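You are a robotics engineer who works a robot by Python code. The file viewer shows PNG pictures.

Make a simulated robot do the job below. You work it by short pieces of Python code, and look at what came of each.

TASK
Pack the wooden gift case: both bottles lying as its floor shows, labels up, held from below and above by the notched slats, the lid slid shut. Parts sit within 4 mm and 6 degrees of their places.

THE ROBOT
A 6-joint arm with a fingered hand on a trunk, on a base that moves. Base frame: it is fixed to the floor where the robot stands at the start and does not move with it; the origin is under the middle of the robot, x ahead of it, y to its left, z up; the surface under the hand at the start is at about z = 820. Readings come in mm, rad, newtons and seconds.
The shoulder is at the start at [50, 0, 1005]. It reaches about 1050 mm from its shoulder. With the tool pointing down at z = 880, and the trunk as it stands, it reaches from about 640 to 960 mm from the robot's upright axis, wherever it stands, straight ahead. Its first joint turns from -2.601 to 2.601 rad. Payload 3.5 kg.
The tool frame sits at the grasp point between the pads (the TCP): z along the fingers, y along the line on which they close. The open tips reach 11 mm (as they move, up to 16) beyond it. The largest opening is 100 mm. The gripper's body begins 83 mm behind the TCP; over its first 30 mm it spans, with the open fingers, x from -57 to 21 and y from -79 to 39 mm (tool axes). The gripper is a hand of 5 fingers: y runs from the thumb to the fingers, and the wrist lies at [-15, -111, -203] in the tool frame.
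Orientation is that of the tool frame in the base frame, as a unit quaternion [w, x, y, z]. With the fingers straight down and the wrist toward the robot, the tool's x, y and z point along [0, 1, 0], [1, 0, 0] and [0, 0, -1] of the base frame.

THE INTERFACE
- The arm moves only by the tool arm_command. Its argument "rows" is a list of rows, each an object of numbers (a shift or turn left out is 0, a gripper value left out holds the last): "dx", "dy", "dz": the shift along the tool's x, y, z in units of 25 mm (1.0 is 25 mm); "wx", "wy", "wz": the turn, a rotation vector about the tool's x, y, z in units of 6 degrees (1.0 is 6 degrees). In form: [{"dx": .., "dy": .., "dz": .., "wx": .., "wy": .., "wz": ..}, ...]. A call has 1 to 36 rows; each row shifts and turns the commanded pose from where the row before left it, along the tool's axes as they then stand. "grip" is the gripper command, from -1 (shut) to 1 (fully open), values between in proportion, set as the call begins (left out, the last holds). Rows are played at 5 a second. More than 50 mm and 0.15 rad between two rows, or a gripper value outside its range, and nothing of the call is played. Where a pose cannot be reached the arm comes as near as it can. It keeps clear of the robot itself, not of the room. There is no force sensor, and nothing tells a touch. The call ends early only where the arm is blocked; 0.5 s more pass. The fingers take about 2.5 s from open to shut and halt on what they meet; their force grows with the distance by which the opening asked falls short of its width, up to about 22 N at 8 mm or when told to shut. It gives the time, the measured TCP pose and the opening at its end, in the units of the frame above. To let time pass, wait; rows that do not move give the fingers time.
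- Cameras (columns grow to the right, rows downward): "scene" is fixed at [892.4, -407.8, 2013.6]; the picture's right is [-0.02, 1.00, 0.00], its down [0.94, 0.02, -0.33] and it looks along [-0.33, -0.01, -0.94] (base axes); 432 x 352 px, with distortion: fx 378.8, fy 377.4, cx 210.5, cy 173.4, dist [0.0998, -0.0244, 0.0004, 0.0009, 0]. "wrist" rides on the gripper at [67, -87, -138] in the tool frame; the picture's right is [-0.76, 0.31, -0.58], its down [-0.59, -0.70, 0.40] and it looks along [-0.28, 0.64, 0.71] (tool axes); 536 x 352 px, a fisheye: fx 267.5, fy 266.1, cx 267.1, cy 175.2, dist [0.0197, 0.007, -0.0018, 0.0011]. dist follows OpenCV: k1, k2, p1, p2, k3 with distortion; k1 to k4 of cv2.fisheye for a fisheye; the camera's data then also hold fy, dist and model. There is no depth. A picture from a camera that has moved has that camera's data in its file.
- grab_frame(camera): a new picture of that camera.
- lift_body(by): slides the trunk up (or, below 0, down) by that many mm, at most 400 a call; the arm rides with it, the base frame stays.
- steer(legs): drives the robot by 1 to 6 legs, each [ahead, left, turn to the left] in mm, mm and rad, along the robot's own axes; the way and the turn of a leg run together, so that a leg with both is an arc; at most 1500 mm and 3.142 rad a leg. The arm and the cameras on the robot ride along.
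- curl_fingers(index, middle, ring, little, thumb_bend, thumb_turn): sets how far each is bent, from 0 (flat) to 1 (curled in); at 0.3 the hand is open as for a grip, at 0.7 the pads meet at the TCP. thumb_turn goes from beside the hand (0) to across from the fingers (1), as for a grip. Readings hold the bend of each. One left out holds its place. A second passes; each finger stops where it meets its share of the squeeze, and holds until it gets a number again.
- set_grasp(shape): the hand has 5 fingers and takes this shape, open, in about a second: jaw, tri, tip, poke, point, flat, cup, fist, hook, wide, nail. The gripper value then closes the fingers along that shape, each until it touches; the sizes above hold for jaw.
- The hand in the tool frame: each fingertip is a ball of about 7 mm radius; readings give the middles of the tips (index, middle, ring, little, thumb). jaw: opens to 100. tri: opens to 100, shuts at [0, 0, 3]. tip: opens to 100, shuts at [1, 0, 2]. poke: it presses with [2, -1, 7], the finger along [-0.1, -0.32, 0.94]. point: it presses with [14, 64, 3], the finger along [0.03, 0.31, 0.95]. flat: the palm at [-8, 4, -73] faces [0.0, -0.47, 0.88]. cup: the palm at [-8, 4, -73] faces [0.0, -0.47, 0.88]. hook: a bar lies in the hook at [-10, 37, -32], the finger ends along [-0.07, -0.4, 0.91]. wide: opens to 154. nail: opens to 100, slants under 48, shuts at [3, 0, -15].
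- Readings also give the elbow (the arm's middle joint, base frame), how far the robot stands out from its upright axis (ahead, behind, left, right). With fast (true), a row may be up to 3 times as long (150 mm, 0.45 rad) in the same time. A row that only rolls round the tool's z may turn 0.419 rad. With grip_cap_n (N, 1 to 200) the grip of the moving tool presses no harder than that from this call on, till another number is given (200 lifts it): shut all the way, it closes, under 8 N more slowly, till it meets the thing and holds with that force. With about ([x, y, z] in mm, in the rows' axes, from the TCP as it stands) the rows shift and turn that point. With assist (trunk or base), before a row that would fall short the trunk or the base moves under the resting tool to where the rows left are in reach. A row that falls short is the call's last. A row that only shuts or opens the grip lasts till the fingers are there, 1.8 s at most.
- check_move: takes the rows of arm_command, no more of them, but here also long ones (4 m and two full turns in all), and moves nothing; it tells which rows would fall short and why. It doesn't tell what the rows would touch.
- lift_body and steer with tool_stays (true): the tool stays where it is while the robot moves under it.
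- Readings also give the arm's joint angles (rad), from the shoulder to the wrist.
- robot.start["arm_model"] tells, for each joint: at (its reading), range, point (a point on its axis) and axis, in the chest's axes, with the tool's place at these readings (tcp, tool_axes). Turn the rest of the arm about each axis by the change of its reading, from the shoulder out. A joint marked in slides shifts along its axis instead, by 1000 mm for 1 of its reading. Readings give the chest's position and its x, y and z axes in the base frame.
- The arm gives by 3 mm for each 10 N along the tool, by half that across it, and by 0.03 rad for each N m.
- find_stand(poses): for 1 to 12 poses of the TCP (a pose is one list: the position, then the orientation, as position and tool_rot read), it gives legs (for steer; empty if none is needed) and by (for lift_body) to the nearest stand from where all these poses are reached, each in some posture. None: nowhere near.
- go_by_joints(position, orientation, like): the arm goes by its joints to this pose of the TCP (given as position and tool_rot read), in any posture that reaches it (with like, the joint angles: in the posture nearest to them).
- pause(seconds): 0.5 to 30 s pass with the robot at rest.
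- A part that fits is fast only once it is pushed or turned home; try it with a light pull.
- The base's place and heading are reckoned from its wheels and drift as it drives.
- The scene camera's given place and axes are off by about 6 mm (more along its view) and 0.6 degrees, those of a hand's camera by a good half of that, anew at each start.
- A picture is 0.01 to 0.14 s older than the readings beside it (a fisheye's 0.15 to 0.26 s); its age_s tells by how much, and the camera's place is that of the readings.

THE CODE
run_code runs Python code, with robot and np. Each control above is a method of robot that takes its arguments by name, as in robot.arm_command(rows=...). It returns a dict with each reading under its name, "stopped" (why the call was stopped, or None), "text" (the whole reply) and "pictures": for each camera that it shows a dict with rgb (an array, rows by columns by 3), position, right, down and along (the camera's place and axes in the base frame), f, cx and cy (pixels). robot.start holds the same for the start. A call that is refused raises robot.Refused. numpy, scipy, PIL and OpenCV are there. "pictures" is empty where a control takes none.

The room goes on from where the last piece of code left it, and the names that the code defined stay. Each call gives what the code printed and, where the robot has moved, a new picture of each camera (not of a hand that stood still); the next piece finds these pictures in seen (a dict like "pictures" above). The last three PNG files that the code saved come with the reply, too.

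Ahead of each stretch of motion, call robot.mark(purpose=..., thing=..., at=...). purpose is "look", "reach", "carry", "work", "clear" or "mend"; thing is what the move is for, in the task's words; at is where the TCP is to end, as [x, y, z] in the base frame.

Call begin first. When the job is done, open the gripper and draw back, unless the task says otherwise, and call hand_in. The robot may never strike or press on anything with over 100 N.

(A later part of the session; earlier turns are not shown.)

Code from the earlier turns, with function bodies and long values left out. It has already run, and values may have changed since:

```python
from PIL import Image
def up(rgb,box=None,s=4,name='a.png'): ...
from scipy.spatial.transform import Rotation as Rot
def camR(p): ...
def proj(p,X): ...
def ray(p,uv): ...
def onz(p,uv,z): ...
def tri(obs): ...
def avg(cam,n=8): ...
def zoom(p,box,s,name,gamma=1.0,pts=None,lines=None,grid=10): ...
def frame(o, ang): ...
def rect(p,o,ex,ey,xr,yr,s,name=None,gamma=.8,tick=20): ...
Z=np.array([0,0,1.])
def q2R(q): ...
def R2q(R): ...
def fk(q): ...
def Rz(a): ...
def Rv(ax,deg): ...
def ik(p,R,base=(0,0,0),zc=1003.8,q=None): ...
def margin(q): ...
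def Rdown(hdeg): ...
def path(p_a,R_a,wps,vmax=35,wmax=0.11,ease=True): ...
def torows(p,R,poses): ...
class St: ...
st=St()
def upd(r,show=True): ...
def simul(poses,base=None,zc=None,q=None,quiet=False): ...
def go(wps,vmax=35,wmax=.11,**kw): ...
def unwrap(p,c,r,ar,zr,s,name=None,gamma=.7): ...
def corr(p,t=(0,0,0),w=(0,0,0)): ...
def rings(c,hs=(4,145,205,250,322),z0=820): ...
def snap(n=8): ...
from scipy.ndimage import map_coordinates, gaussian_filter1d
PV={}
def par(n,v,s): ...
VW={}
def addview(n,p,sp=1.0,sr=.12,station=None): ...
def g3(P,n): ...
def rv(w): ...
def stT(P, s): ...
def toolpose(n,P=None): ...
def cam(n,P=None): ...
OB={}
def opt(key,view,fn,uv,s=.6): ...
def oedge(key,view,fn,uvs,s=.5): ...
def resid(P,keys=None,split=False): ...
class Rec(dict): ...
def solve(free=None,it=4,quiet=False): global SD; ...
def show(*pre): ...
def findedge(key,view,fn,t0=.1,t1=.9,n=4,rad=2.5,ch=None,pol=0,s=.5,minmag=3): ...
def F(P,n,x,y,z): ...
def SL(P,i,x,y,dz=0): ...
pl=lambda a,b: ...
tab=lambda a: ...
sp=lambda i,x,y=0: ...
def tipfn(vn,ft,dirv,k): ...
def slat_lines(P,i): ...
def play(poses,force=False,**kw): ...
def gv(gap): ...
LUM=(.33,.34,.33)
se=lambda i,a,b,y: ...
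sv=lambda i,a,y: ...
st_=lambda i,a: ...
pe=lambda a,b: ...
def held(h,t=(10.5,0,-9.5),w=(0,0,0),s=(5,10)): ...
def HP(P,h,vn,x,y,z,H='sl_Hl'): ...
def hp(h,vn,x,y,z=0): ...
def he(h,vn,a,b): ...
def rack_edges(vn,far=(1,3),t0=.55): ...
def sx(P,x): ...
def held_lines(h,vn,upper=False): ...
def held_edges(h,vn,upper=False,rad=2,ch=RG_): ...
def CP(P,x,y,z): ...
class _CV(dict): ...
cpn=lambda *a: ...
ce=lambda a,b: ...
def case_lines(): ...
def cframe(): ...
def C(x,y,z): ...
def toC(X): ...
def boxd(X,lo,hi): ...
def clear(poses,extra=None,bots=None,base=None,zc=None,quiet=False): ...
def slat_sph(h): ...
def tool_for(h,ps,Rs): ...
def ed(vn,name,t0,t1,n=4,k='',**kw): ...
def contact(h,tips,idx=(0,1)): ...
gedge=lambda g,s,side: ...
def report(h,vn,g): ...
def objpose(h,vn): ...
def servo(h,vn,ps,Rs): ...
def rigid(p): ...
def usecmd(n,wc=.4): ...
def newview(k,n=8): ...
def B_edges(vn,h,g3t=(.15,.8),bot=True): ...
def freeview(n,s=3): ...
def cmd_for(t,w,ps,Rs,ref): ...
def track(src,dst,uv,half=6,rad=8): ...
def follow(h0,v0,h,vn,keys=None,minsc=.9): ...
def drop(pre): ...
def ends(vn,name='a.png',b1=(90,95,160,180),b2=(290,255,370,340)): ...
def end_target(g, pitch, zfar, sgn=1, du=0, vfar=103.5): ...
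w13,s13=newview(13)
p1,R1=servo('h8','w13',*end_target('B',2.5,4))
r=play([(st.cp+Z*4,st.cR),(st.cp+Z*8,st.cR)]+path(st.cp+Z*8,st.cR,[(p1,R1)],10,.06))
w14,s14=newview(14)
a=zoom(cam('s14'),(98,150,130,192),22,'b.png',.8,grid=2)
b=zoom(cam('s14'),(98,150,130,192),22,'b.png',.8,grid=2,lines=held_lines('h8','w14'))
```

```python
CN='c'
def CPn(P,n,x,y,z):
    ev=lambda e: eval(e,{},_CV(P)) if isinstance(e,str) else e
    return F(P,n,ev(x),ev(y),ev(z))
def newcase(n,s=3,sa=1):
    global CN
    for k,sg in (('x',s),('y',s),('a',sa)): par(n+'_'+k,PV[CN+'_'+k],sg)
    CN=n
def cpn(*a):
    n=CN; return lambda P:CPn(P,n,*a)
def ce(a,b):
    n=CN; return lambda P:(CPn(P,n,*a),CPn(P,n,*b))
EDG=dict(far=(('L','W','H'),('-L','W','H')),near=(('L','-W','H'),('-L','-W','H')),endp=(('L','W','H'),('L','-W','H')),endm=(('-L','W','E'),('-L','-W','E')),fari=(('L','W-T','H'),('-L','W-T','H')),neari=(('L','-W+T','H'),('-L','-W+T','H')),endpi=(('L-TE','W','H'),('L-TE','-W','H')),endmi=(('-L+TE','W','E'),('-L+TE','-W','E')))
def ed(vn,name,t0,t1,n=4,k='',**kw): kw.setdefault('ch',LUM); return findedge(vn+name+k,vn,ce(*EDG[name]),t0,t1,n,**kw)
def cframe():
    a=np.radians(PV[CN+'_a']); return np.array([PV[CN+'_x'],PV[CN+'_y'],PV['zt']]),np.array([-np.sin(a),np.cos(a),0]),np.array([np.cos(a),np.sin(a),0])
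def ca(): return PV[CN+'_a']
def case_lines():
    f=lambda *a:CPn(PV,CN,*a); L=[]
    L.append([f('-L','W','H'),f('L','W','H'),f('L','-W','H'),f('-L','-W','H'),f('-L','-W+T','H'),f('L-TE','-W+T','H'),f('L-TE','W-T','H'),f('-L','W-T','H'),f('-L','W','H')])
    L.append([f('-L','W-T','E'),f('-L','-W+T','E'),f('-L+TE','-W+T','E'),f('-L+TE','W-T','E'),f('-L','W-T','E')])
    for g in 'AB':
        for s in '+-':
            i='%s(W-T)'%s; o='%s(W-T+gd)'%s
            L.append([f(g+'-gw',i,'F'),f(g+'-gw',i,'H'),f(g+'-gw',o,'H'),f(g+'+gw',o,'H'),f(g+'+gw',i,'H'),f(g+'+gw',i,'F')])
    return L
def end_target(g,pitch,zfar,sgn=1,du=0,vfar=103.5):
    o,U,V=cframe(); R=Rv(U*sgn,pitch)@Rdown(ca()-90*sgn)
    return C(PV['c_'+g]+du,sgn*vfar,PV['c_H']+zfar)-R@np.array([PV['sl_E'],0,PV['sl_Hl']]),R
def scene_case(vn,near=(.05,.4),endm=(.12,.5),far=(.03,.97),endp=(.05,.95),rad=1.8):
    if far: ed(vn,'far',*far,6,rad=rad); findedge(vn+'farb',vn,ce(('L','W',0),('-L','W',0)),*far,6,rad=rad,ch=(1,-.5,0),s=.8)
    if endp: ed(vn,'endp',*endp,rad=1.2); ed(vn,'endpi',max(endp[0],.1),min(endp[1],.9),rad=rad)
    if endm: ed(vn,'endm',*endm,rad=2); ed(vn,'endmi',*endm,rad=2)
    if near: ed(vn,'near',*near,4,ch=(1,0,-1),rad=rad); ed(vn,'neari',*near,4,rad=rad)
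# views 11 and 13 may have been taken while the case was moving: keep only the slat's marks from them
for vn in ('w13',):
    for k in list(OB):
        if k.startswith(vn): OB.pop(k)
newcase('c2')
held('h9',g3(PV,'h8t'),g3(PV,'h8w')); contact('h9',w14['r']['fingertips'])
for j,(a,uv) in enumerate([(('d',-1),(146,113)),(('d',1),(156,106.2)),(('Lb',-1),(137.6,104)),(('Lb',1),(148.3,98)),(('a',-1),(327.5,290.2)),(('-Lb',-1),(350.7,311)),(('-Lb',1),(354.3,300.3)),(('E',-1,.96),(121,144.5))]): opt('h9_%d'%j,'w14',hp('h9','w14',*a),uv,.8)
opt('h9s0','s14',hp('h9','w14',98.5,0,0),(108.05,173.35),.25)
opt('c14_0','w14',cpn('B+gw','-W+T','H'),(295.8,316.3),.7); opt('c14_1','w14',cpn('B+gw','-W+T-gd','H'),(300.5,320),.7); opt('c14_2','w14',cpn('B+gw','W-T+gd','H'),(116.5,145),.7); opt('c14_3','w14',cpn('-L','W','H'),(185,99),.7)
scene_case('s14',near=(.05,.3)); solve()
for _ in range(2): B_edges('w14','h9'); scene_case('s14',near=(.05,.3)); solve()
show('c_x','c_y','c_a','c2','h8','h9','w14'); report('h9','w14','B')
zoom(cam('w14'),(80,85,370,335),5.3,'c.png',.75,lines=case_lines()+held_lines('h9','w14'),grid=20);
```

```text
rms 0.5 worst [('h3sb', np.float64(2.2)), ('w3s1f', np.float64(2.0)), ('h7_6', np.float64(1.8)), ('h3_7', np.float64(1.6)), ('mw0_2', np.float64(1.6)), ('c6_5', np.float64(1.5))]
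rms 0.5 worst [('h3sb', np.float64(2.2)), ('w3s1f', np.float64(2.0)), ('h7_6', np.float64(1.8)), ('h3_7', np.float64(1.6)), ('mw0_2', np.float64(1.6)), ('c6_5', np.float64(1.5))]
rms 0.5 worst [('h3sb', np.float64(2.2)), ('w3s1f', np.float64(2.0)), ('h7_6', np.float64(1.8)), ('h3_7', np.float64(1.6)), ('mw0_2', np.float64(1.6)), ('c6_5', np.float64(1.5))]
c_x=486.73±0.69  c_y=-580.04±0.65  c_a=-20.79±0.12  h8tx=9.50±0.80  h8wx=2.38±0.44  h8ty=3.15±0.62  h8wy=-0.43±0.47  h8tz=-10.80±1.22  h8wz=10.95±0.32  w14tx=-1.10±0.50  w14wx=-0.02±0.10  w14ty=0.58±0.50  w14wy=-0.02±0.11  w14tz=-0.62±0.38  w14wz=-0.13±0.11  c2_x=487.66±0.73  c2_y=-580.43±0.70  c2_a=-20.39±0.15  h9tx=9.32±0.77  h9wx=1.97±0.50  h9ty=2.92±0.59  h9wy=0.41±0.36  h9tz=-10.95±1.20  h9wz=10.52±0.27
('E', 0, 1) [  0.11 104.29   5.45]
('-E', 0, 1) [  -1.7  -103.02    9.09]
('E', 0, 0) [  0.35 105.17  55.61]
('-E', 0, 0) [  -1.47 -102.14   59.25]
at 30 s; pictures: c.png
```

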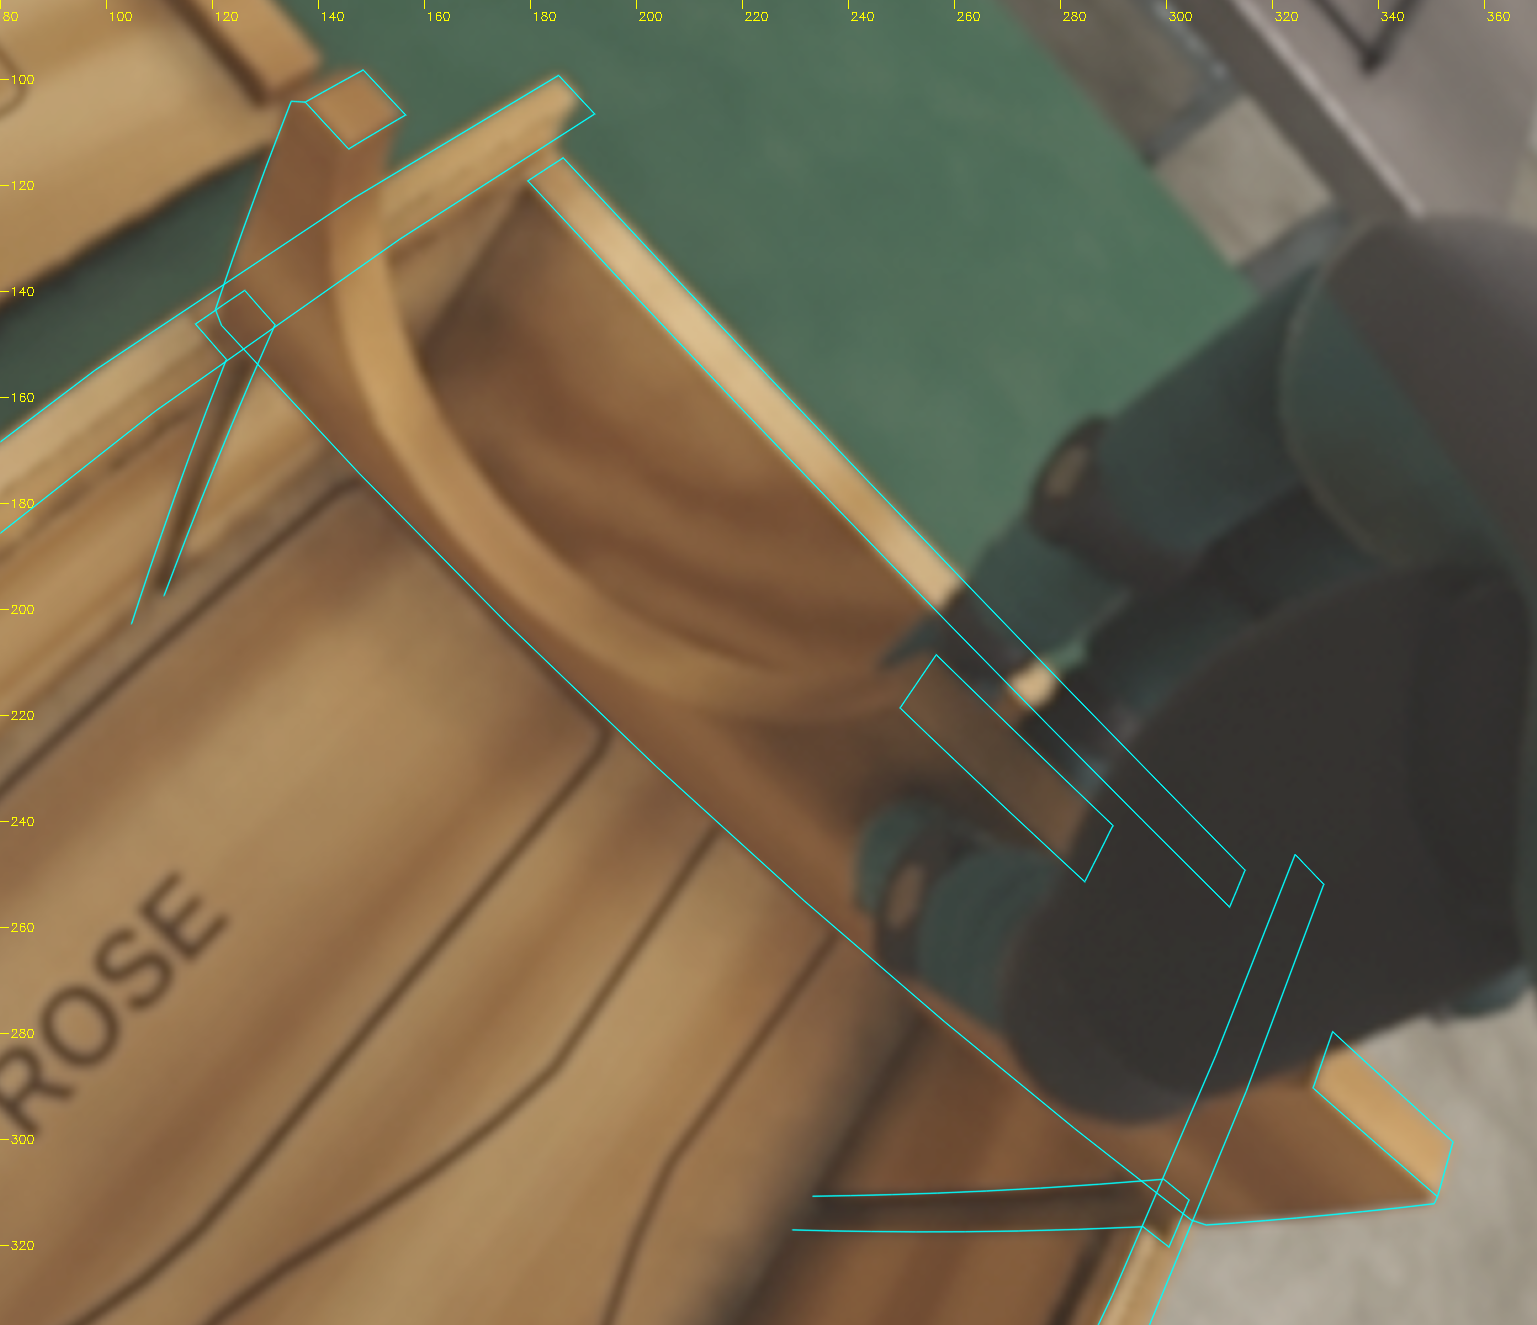

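```python
robot.mark(purpose='work',thing='lower notched slat',at=[443,-669,871])
p1,R1=servo('h9','w14',*end_target('B',1.5,3)); print(p1-st.cp,np.degrees(Rot.from_matrix(R1@st.cR.T).as_rotvec()))
r=play([(p1,R1)]+[(p1-Z*d,R1) for d in (1.5,4,6.5,9,12)])
w15,s15=newview(15)
ends('w15',b1=(100,90,170,175))
zoom(cam('w15'),(80,85,370,335),5.3,'c.png',.75,lines=case_lines()+held_lines('h9','w15'),grid=20);
```

```text
[-0.16  0.81 -1.48] [ 0.41  0.38 -0.51]
t 31.4 stopped None pos [ 444.9 -669.5  981.4] err [ 1.31 -1.03  1.1 ] rot err deg [ 0.02 -0.08  0.3 ] gap 7.2
 q [0.935, 1.545, 0.0, 0.208, -0.548, -1.126, 0.929] chest [-1.1, -0.7, 1199.9] base [-3.2, 2.3, -0.001]
 tips [[8.4, 11.9, 3.2], [-11.1, 8.3, 2.6], [-23.0, -22.1, -50.4], [-31.4, -18.0, -58.6], [-0.1, -10.0, 2.5]] bend [0.68, 0.7, 0.99, 1.0, 0.68, 1.0]
at 31 s; pictures: scene, wrist, a.png, c.png
```

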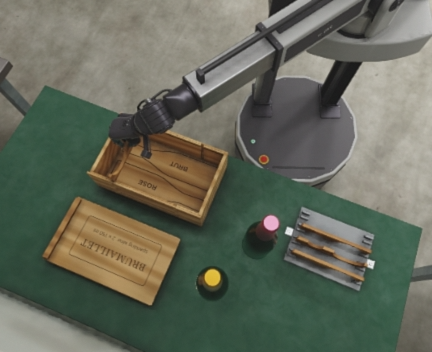

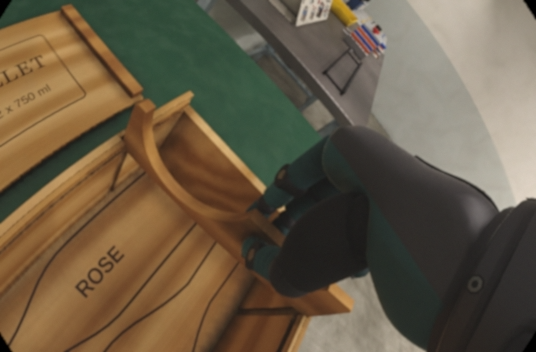

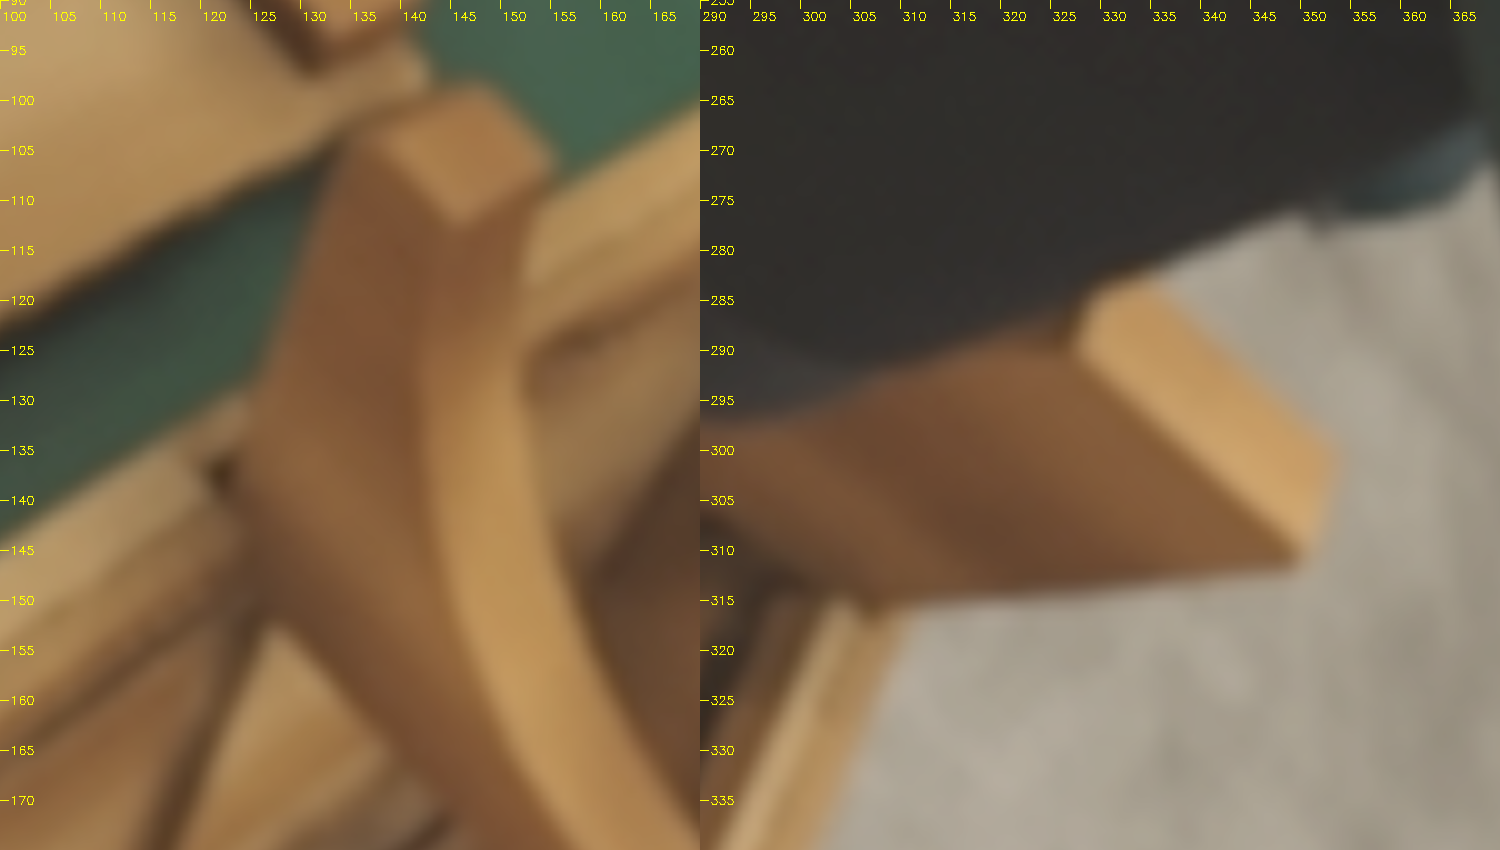

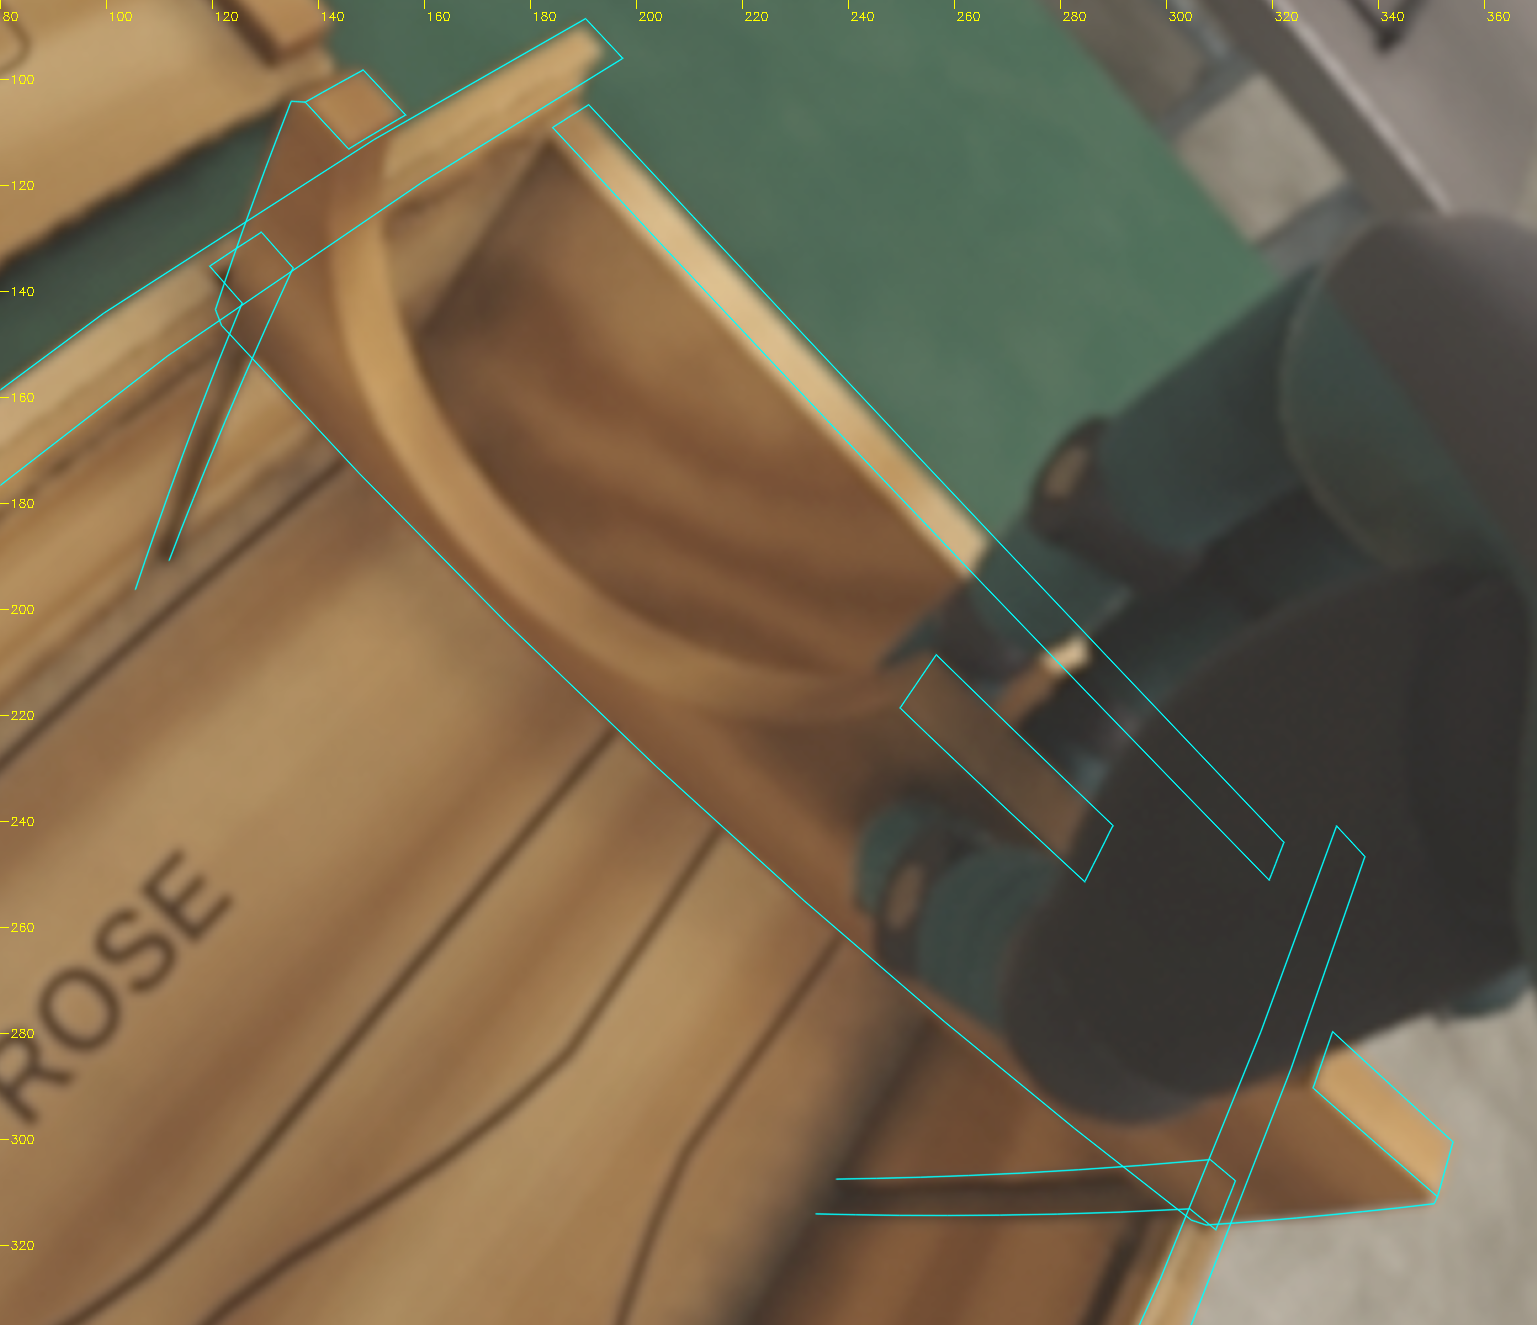

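```python
def slat_at(g,zb,sgn=1): return C(PV['c_'+g],0,zb+PV['sl_Hl']),Rdown(ca()-90*sgn)
p1,R1=servo('h9','w14',*slat_at('B',PV['c_H']-24))
r=play([(st.cp+(p1-st.cp)*f,R1 if f>.3 else st.cR) for f in (.25,.6,1)])
if abs(st.p[2]-st.cp[2])<3.5:
    p2,R2=servo('h9','w14',*slat_at('B',PV['c_F']+2)); clear([(p2,R2)])
    r=go([(p2,R2)],16)
w16,s16=newview(16)
zoom(cam('w16'),(40,20,400,352),4.2,'c.png',.75,lines=case_lines()+held_lines('h9','w16'),grid=20);
```

```text
t 32.4 stopped None pos [ 441.6 -670.4  963.2] err [-1.16 -2.24  0.86] rot err deg [0.09 0.21 0.21] gap 7.2
 q [0.941, 1.515, 0.0, 0.204, -0.548, -1.084, 0.949] chest [-1.1, -0.7, 1199.9] base [-3.2, 2.3, -0.001]
 tips [[7.7, 11.1, 3.3], [-11.1, 8.3, 2.6], [-23.0, -22.1, -50.4], [-31.4, -18.0, -58.6], [-0.1, -10.0, 2.5]] bend [0.68, 0.7, 0.99, 1.0, 0.68, 1.0]
{'hand/case': (32.2, 0, 4)}
t 34.4 stopped None pos [ 443.9 -669.9  872.1] err [ 1.14 -1.74  0.23] rot err deg [-0.02  0.23  0.32] gap 7.2
 q [0.939, 1.386, 0.0, 0.215, -0.59, -0.976, 1.033] chest [-1.2, -0.8, 1199.9] base [-3.2, 2.3, -0.001]
 tips [[8.2, 12.2, 3.0], [-11.1, 8.3, 2.6], [-23.0, -22.1, -50.4], [-31.4, -18.0, -58.6], [-0.1, -10.0, 2.5]] bend [0.68, 0.7, 0.99, 1.0, 0.68, 1.0]
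at 34 s; pictures: scene, wrist, c.png
```

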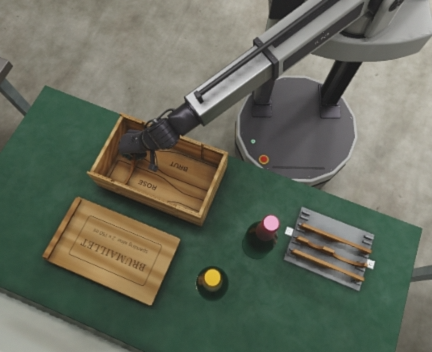

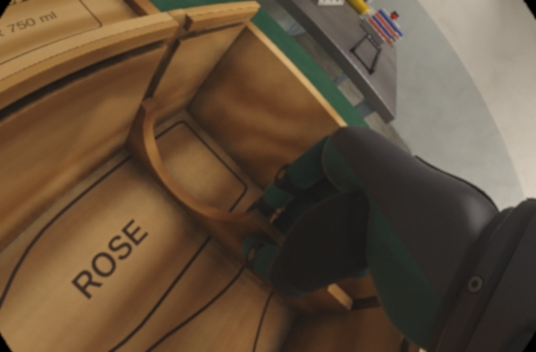

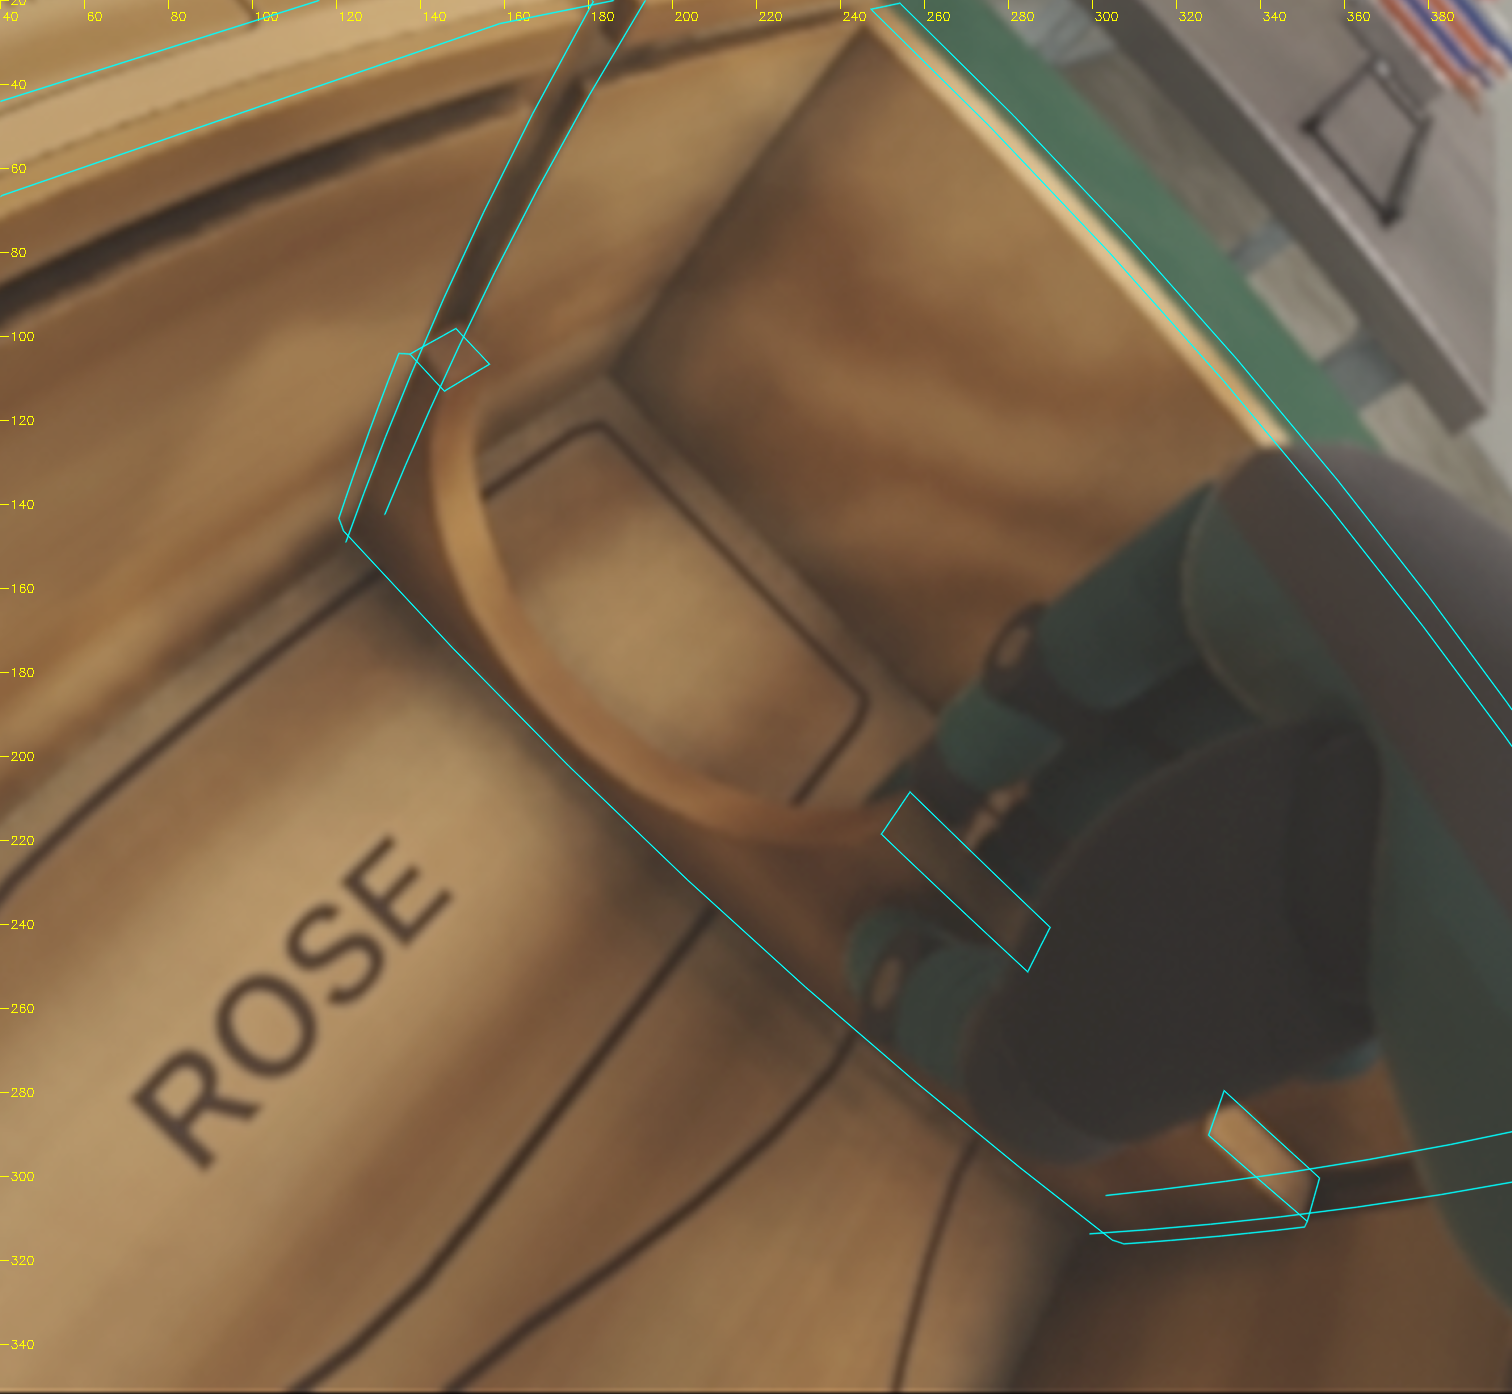

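```python
r=play([(st.cp-Z*2.5,st.cR),(st.cp-Z*5,st.cR)])
w17,s17=newview(17,4)
robot.mark(purpose='clear',thing='lower notched slat',at=list(st.cp+Z*130))
r=robot.curl_fingers(index=.6,middle=.6,thumb_bend=.6); upd(r)
r=go([(st.cp+Z*40,st.cR),(st.cp+Z*135+20*cframe()[1],Rdown(ca()-75))],35)
w18,s18=newview(18)
zoom(cam('w18'),(40,40,400,352),4.2,'c.png',.75,lines=case_lines(),grid=20)
zoom(cam('w17'),(0,0,400,200),4,'b.png',.75,grid=20);
```

```text
t 35.2 stopped None pos [ 443.1 -669.9  867.6] err [ 0.34 -1.74  0.73] rot err deg [-0.02  0.23  0.32] gap 7.2
 q [0.939, 1.381, 0.0, 0.215, -0.593, -0.97, 1.037] chest [-1.2, -0.8, 1199.9] base [-3.2, 2.3, -0.001]
 tips [[8.2, 12.2, 3.0], [-11.1, 8.3, 2.6], [-23.0, -22.1, -50.4], [-31.4, -18.0, -58.6], [-0.1, -10.0, 2.5]] bend [0.68, 0.7, 0.99, 1.0, 0.68, 1.0]
t 36.3 stopped None pos [ 443.3 -669.4  867.5] err [ 0.54 -1.24  0.63] rot err deg [0.1  0.33 0.21] gap 25.4
 q [0.939, 1.379, 0.0, 0.215, -0.593, -0.97, 1.037] chest [-1.1, -0.7, 1199.9] base [-3.2, 2.3, -0.001]
 tips [[6.3, 19.0, 2.8], [-11.1, 19.4, 4.6], [-23.4, -22.4, -49.4], [-32.6, -19.4, -56.0], [-3.2, -20.0, 0.9]] bend [0.62, 0.6, 0.99, 1.0, 0.6, 1.0]
t 37.9 stopped None pos [ 452.9 -649.9 1001.8] err [ 3.18 -0.49 -0.07] rot err deg [ 0.12  0.11 -0.11] gap 25.5
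 q [0.932, 1.58, 0.0, 0.19, -0.466, -1.121, 0.84] chest [-1.1, -0.6, 1199.9] base [-3.2, 2.3, -0.001]
 tips [[6.3, 19.0, 2.8], [-11.1, 19.4, 4.6], [-23.4, -22.4, -49.4], [-32.6, -19.4, -56.0], [-3.2, -20.0, 0.9]] bend [0.62, 0.6, 0.99, 1.0, 0.6, 1.0]
at 38 s; pictures: scene, wrist, c.png, b.png
```

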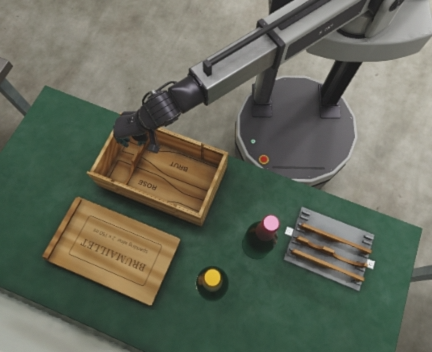

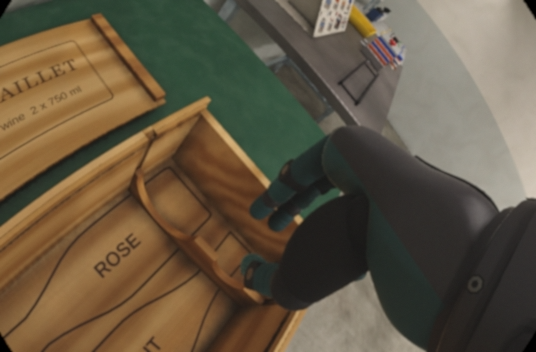

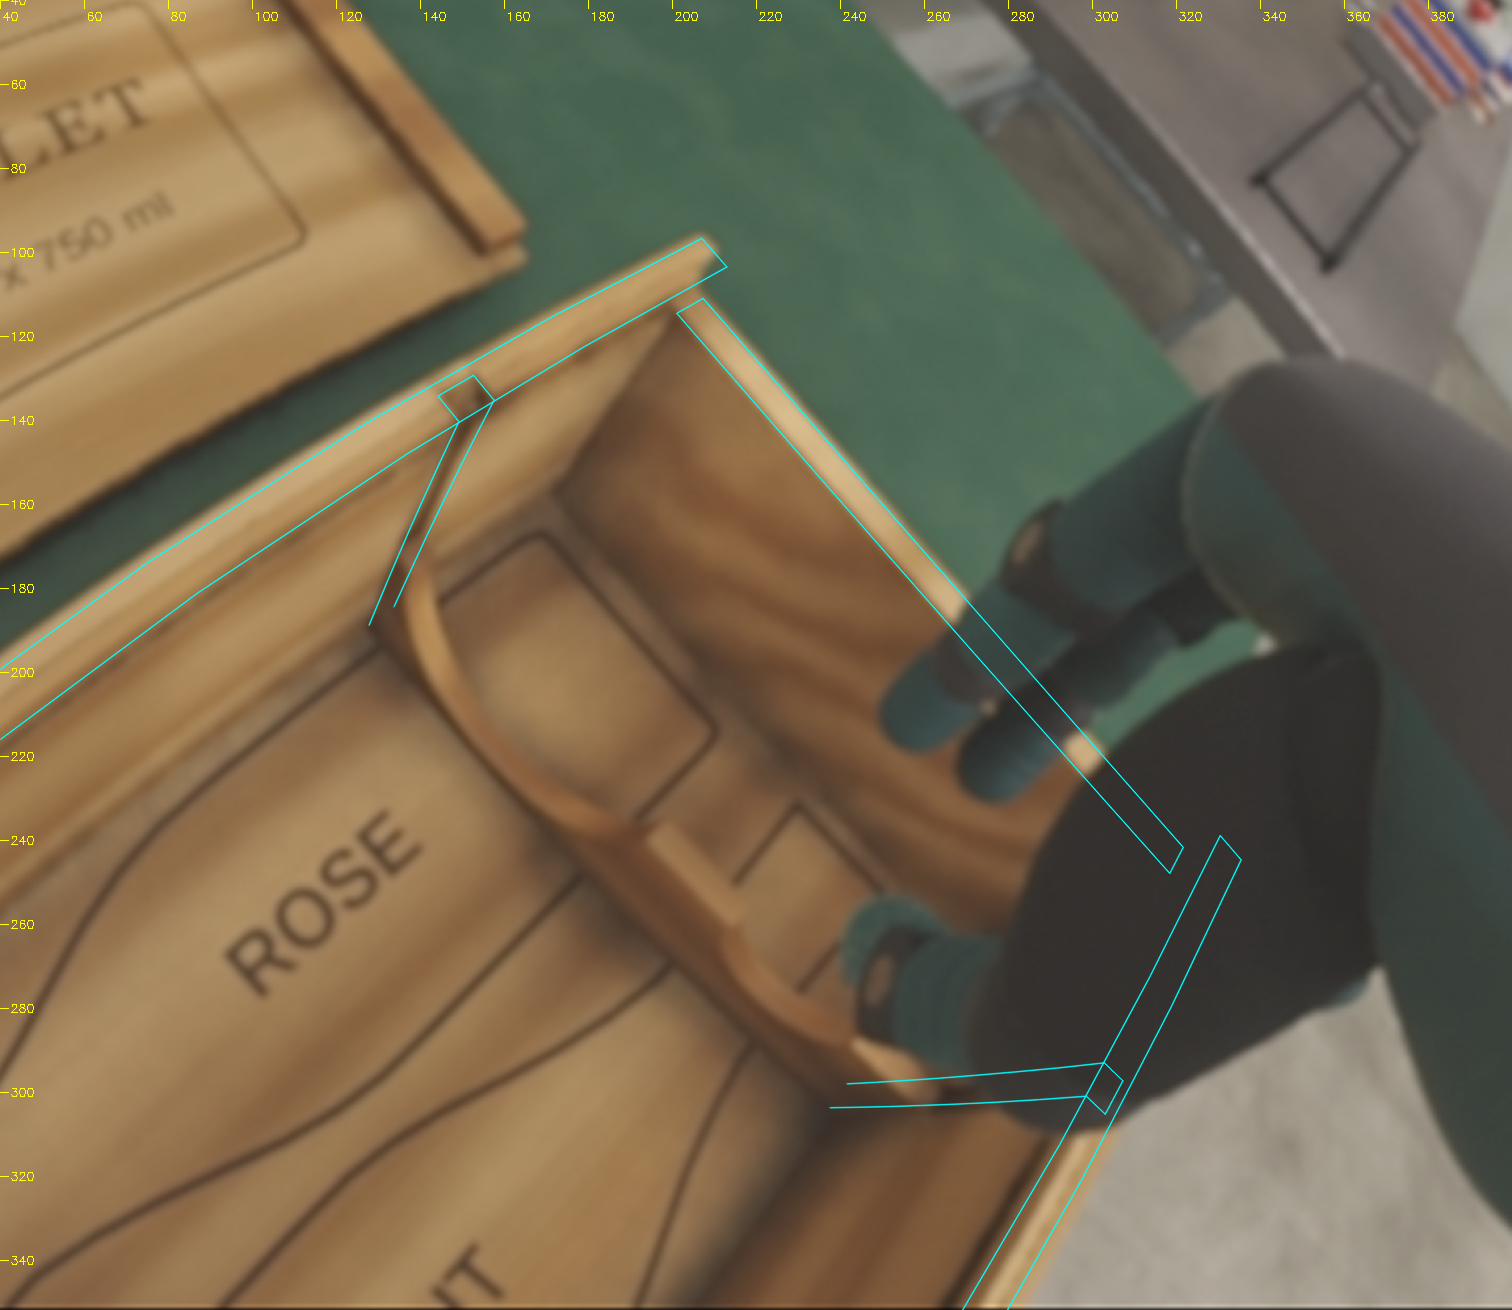

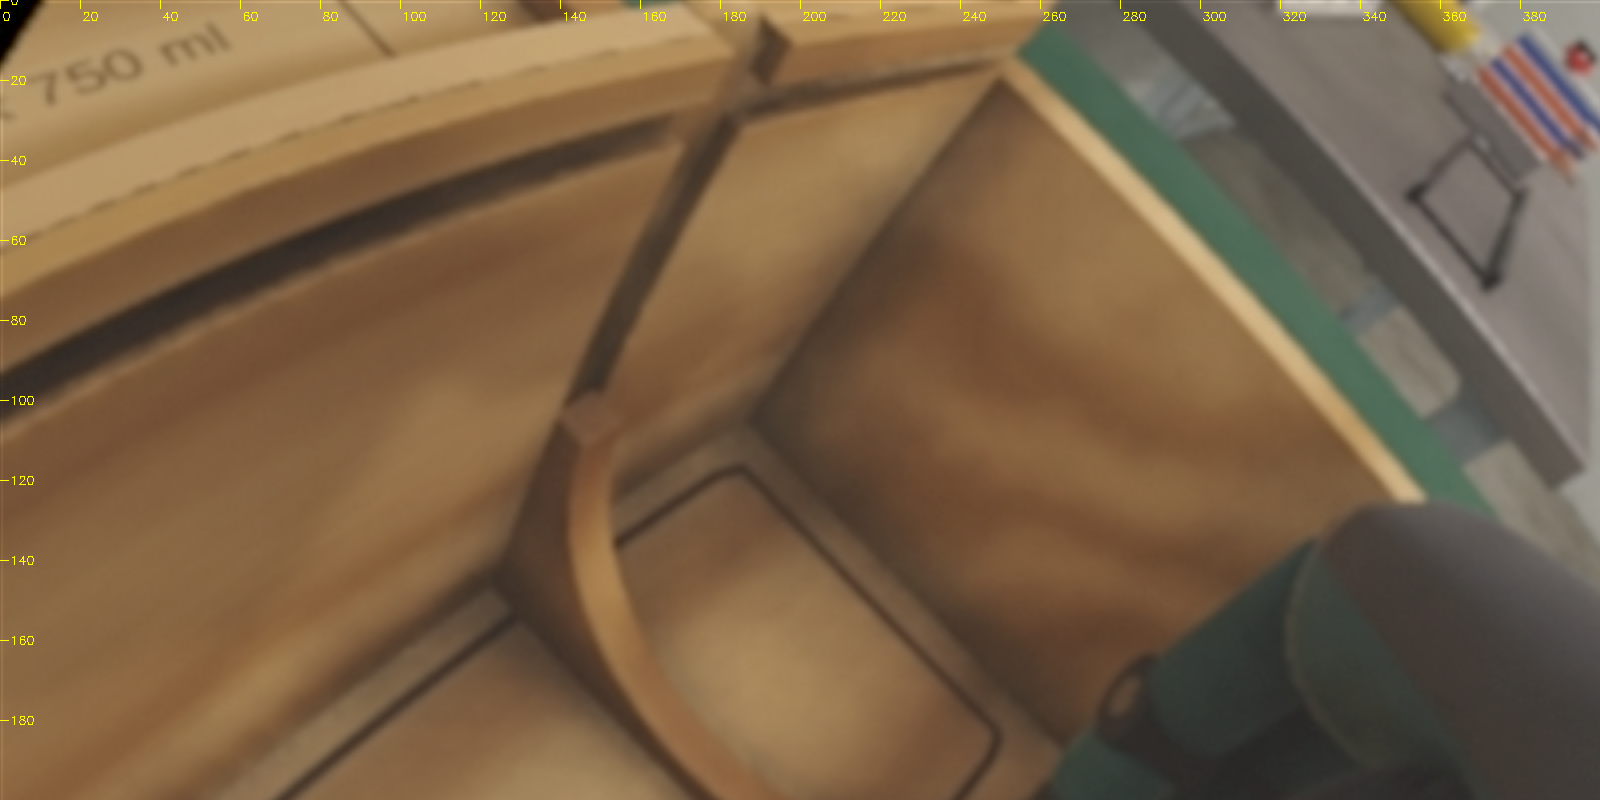

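```python
newcase('c3',1,.3)
par('c_Hl',124,3); par('c_G1',118,3); par('c_G0',111,3); par('c_To',5.5,1.5)
EDG.update(lipi=(('L','W-T','Hl'),('-L','W-T','Hl')),g1=(('L','W-T','G1'),('-L','W-T','G1')),g0=(('L','W-T','G0'),('-L','W-T','G0')),step=(('L','W-To','H'),('-L','W-To','H')),corner=(('-L+TE','W-T','F'),('-L+TE','W-T','E')))
def dark(key,view,fn,t0,t1,n=4,rad=2.5,s=.5):
    c=cam(view); A,B=fn(PV); im=c['rgb'].astype(float).mean(2); uv=[]; ts=np.linspace(t0,t1,n+1); o=np.arange(-rad-3,rad+3.01,.125)
    for a,b in zip(ts[:-1],ts[1:]):
        q=proj(c,A+np.outer(np.linspace(a,b,9),B-A)); d=q[-1]-q[0]; nn=np.array([-d[1],d[0]])/np.linalg.norm(d)
        if q.min()<4 or q[:,0].max()>im.shape[1]-5 or q[:,1].max()>im.shape[0]-5: continue
        pts=q[:,None,:]+o[None,:,None]*nn; prof=map_coordinates(im,[pts[...,1],pts[...,0]],order=1).mean(0)
        m=np.where(np.abs(o)<=rad,gaussian_filter1d(prof,8,order=2,mode='nearest'),-1e9); i=m.argmax()
        if abs(o[i])<rad-.2 and m[i]*64>1.5: uv.append(q[4]+o[i]*nn)
    if uv: oedge(key,view,fn,uv,s)
    else: OB.pop(key,None)
    return uv
EDG.update(rO=(('bo-bl','bv+br','F'),('bo-bl+140','bv+br','F')),rI=(('bo-bl','bv-br','F'),('bo-bl+140','bv-br','F')),rB=(('bo-bl','bv+br','F'),('bo-bl','bv-br','F')),bO=(('bo+bl','-bv-br','F'),('bo+bl-140','-bv-br','F')),bI=(('bo+bl','-bv+br','F'),('bo+bl-140','-bv+br','F')),bB=(('bo+bl','-bv-br','F'),('bo+bl','-bv+br','F')))
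def dk(vn,name,t0,t1,n=3,k='',**kw): return dark(vn+name+k,vn,ce(*EDG[name]),t0,t1,n,**kw)
for it in range(2):
    for vn in ('w16','w17','w18'):
        dk(vn,'rO',.55,.95); dk(vn,'rI',.6,.95); dk(vn,'rB',.15,.85); dk(vn,'rO',.08,.22,1,k='2')
        ed(vn,'endm',.08,.5,rad=3.5,ch=(1,0,0)); ed(vn,'endmi',.08,.5,rad=3.5,pol=0)
        findedge(vn+'g3',vn,gedge('B','-','+'),.55,.85,3,ch=LUM,rad=2,pol=1); ed(vn,'corner',.3,.9,3,rad=3)
        if vn!='w18': findedge(vn+'g4',vn,gedge('B','+','+'),.55,.85,3,ch=LUM,rad=2,pol=-1)
    ed('w18','far',.3,.98,8); ed('w18','near',.58,.68,2,ch=(1,0,-1)); scene_case('s18',near=(.05,.3)); solve()
show('wt','ww','zt','c_','c2','c3','w16','w17')
o,U,V=cframe()
A=rect(cam('w17'),C(0,PV['c_W']-PV['c_T'],0),-U,-Z,(20,200),(-140,-95),8,None,.8,5)
B=rect(cam('w16'),C(0,PV['c_W']-PV['c_T'],0),-U,-Z,(20,200),(-140,-95),8,None,.8,5)
D=rect(cam('w11'),C(0,PV['c_W']-PV['c_T'],0),-U,-Z,(20,200),(-140,-95),8,None,.8,5)
Image.fromarray(np.vstack([A,B,D])).save('a.png')
```

```text
rms 0.71 worst [('w16endmi', np.float64(6.4)), ('w16endm', np.float64(4.8)), ('h3sb', np.float64(2.2)), ('w3s1f', np.float64(2.0)), ('h7_6', np.float64(1.8)), ('h3_7', np.float64(1.7))]
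rms 0.68 worst [('w16endmi', np.float64(10.3)), ('h3sb', np.float64(2.2)), ('w3s1f', np.float64(2.0)), ('h7_6', np.float64(1.8)), ('h3_7', np.float64(1.7)), ('mw0_2', np.float64(1.6))]
wtx=0.68±0.78  wwx=0.12±0.10  wty=-5.72±0.70  wwy=0.39±0.10  wtz=0.11±1.05  wwz=0.10±0.09  zt=820.31±1.68  c_x=486.61±0.59  c_y=-580.40±0.55  c_a=-20.78±0.11  c_L=183.04±0.42  c_W=109.77±0.29  c_T=10.06±0.14  c_H=125.55±1.47  c_F=7.35±1.73  c_E=111.35±1.45  c_A=100.67±0.56  c_B=-99.93±0.33  c_gw=4.90±0.08  c_gd=7.12±0.31  c_TE=10.40±0.14  c_bl=162.74±0.61  c_bv=48.71±0.25  c_br=43.52±0.26  c_nr=20.06±0.53  c_bo=1.13±0.45  c2_x=487.58±0.64  c2_y=-580.74±0.61  c2_a=-20.38±0.14  w16tx=-0.09±0.40  w16wx=-0.09±0.11  w16ty=1.05±0.51  w16wy=0.04±0.10  w16tz=0.94±0.43  w16wz=0.04±0.10  w17tx=-0.82±0.40  w17wx=-0.01±0.11  w17ty=0.58±0.51  w17wy=-0.00±0.10  w17tz=0.24±0.43  w17wz=0.01±0.10  c3_x=488.01±0.56  c3_y=-580.49±0.55  c3_a=-20.47±0.12  c_Hl=124.00±0.00  c_G1=118.00±0.00  c_G0=111.00±0.00  c_To=5.50±0.00
at 38 s; pictures: a.png
```

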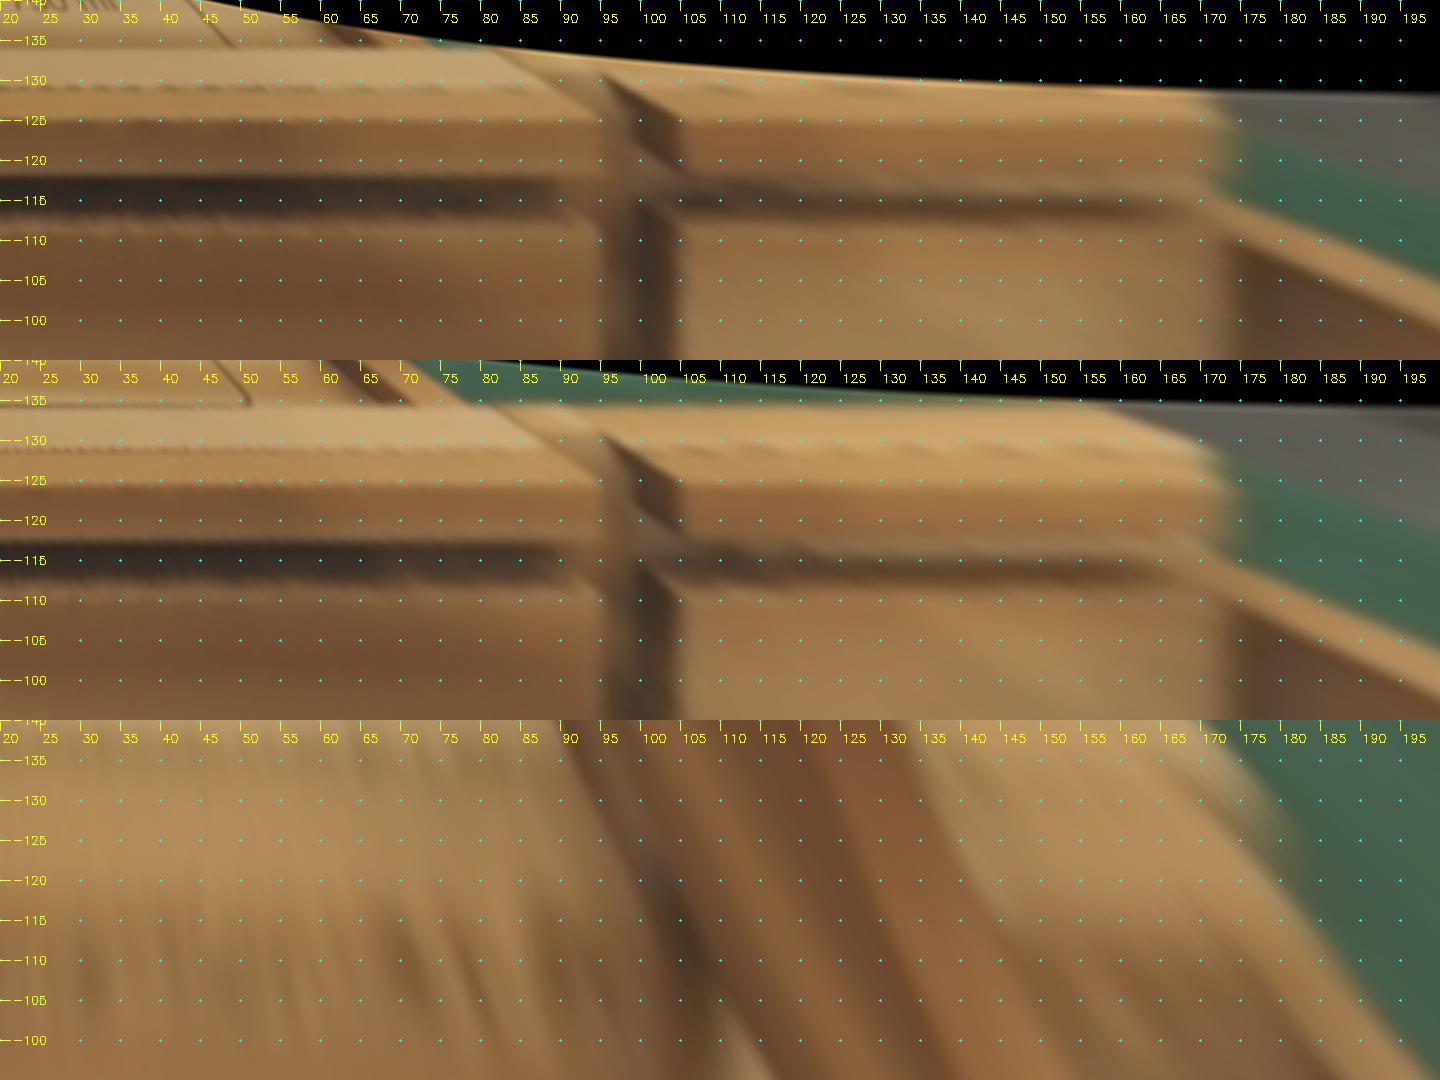

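```python
drop('w16endm'); drop('w17endm'); solve()
for vn in ('w16','w17'): ed(vn,'endm',.08,.5,rad=2,ch=(1,0,0)); ed(vn,'endmi',.08,.5,rad=2)
solve(); show('c_H','c_F','c_E','zt')
def off(vns):
    d=np.mean([toolpose(n)[0]-VW[n]['cmd'][0] for n in vns],0); return d
print(off(['w14','w16','w18']))
def rackR(): return Rdown(PV['rk_a'])
mid=(SL(PV,2,'b',0)+SL(PV,2,'c',0))/2; Rr=rackR(); pg=mid-Rr@np.array([-2.4,0,-10.5]); print(pg)
robot.mark(purpose='reach',thing='second lower notched slat',at=list(pg))
poses=path(st.cp,st.cR,[((480,-480,1060),Rdown(-90)),((535,-270,1075),Rdown(-78)),((640,-110,1010),Rdown(-40)),(pg+Z*60,Rr),(pg+Z*33,Rr)],45,.13)
simul(poses); c=clear(poses)
r=play(poses) if min(x[0] for x in c.values())>20 else None
if r:
    w19,s19=newview(19); tp,tR=toolpose('w19')
    zoom(cam('w19'),(0,60,380,352),4,'a.png',.75,lines=sum([slat_lines(PV,i) for i in (1,2,3)],[]),pts=tp+np.array(r['fingertips'])@tR.T,grid=20)
```

```text
rms 0.5 worst [('h3sb', np.float64(2.2)), ('w3s1f', np.float64(2.0)), ('h7_6', np.float64(1.8)), ('h3_7', np.float64(1.7)), ('c6_15', np.float64(1.6)), ('mw0_2', np.float64(1.6))]
rms 0.49 worst [('h3sb', np.float64(2.2)), ('w3s1f', np.float64(2.0)), ('h7_6', np.float64(1.8)), ('h3_7', np.float64(1.7)), ('mw0_2', np.float64(1.6)), ('c6_15', np.float64(1.5))]
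zt=820.33±1.68  c_H=125.33±1.47  c_F=7.48±1.73  c_E=111.10±1.45  c_Hl=124.00±0.00
[ 1.25 -1.23 -0.2 ]
[724.14 -71.13 866.57]
n 20 min margins [ 1.64  0.68  9.   -0.02  2.32  0.63  1.99] min|q6| 0.79 end q [ 0.08  1.4   0.    0.1  -0.24 -0.79  0.4 ] max step [0.08 0.05 0.   0.03 0.06 0.08 0.11]
{'hand/rack': (64.2, 19, 8)}
NOT PLAYED, margins [ 1.64  0.68  9.   -0.02  2.32  0.63  1.99]
at 38 s; pictures: none, as the robot has not moved
```

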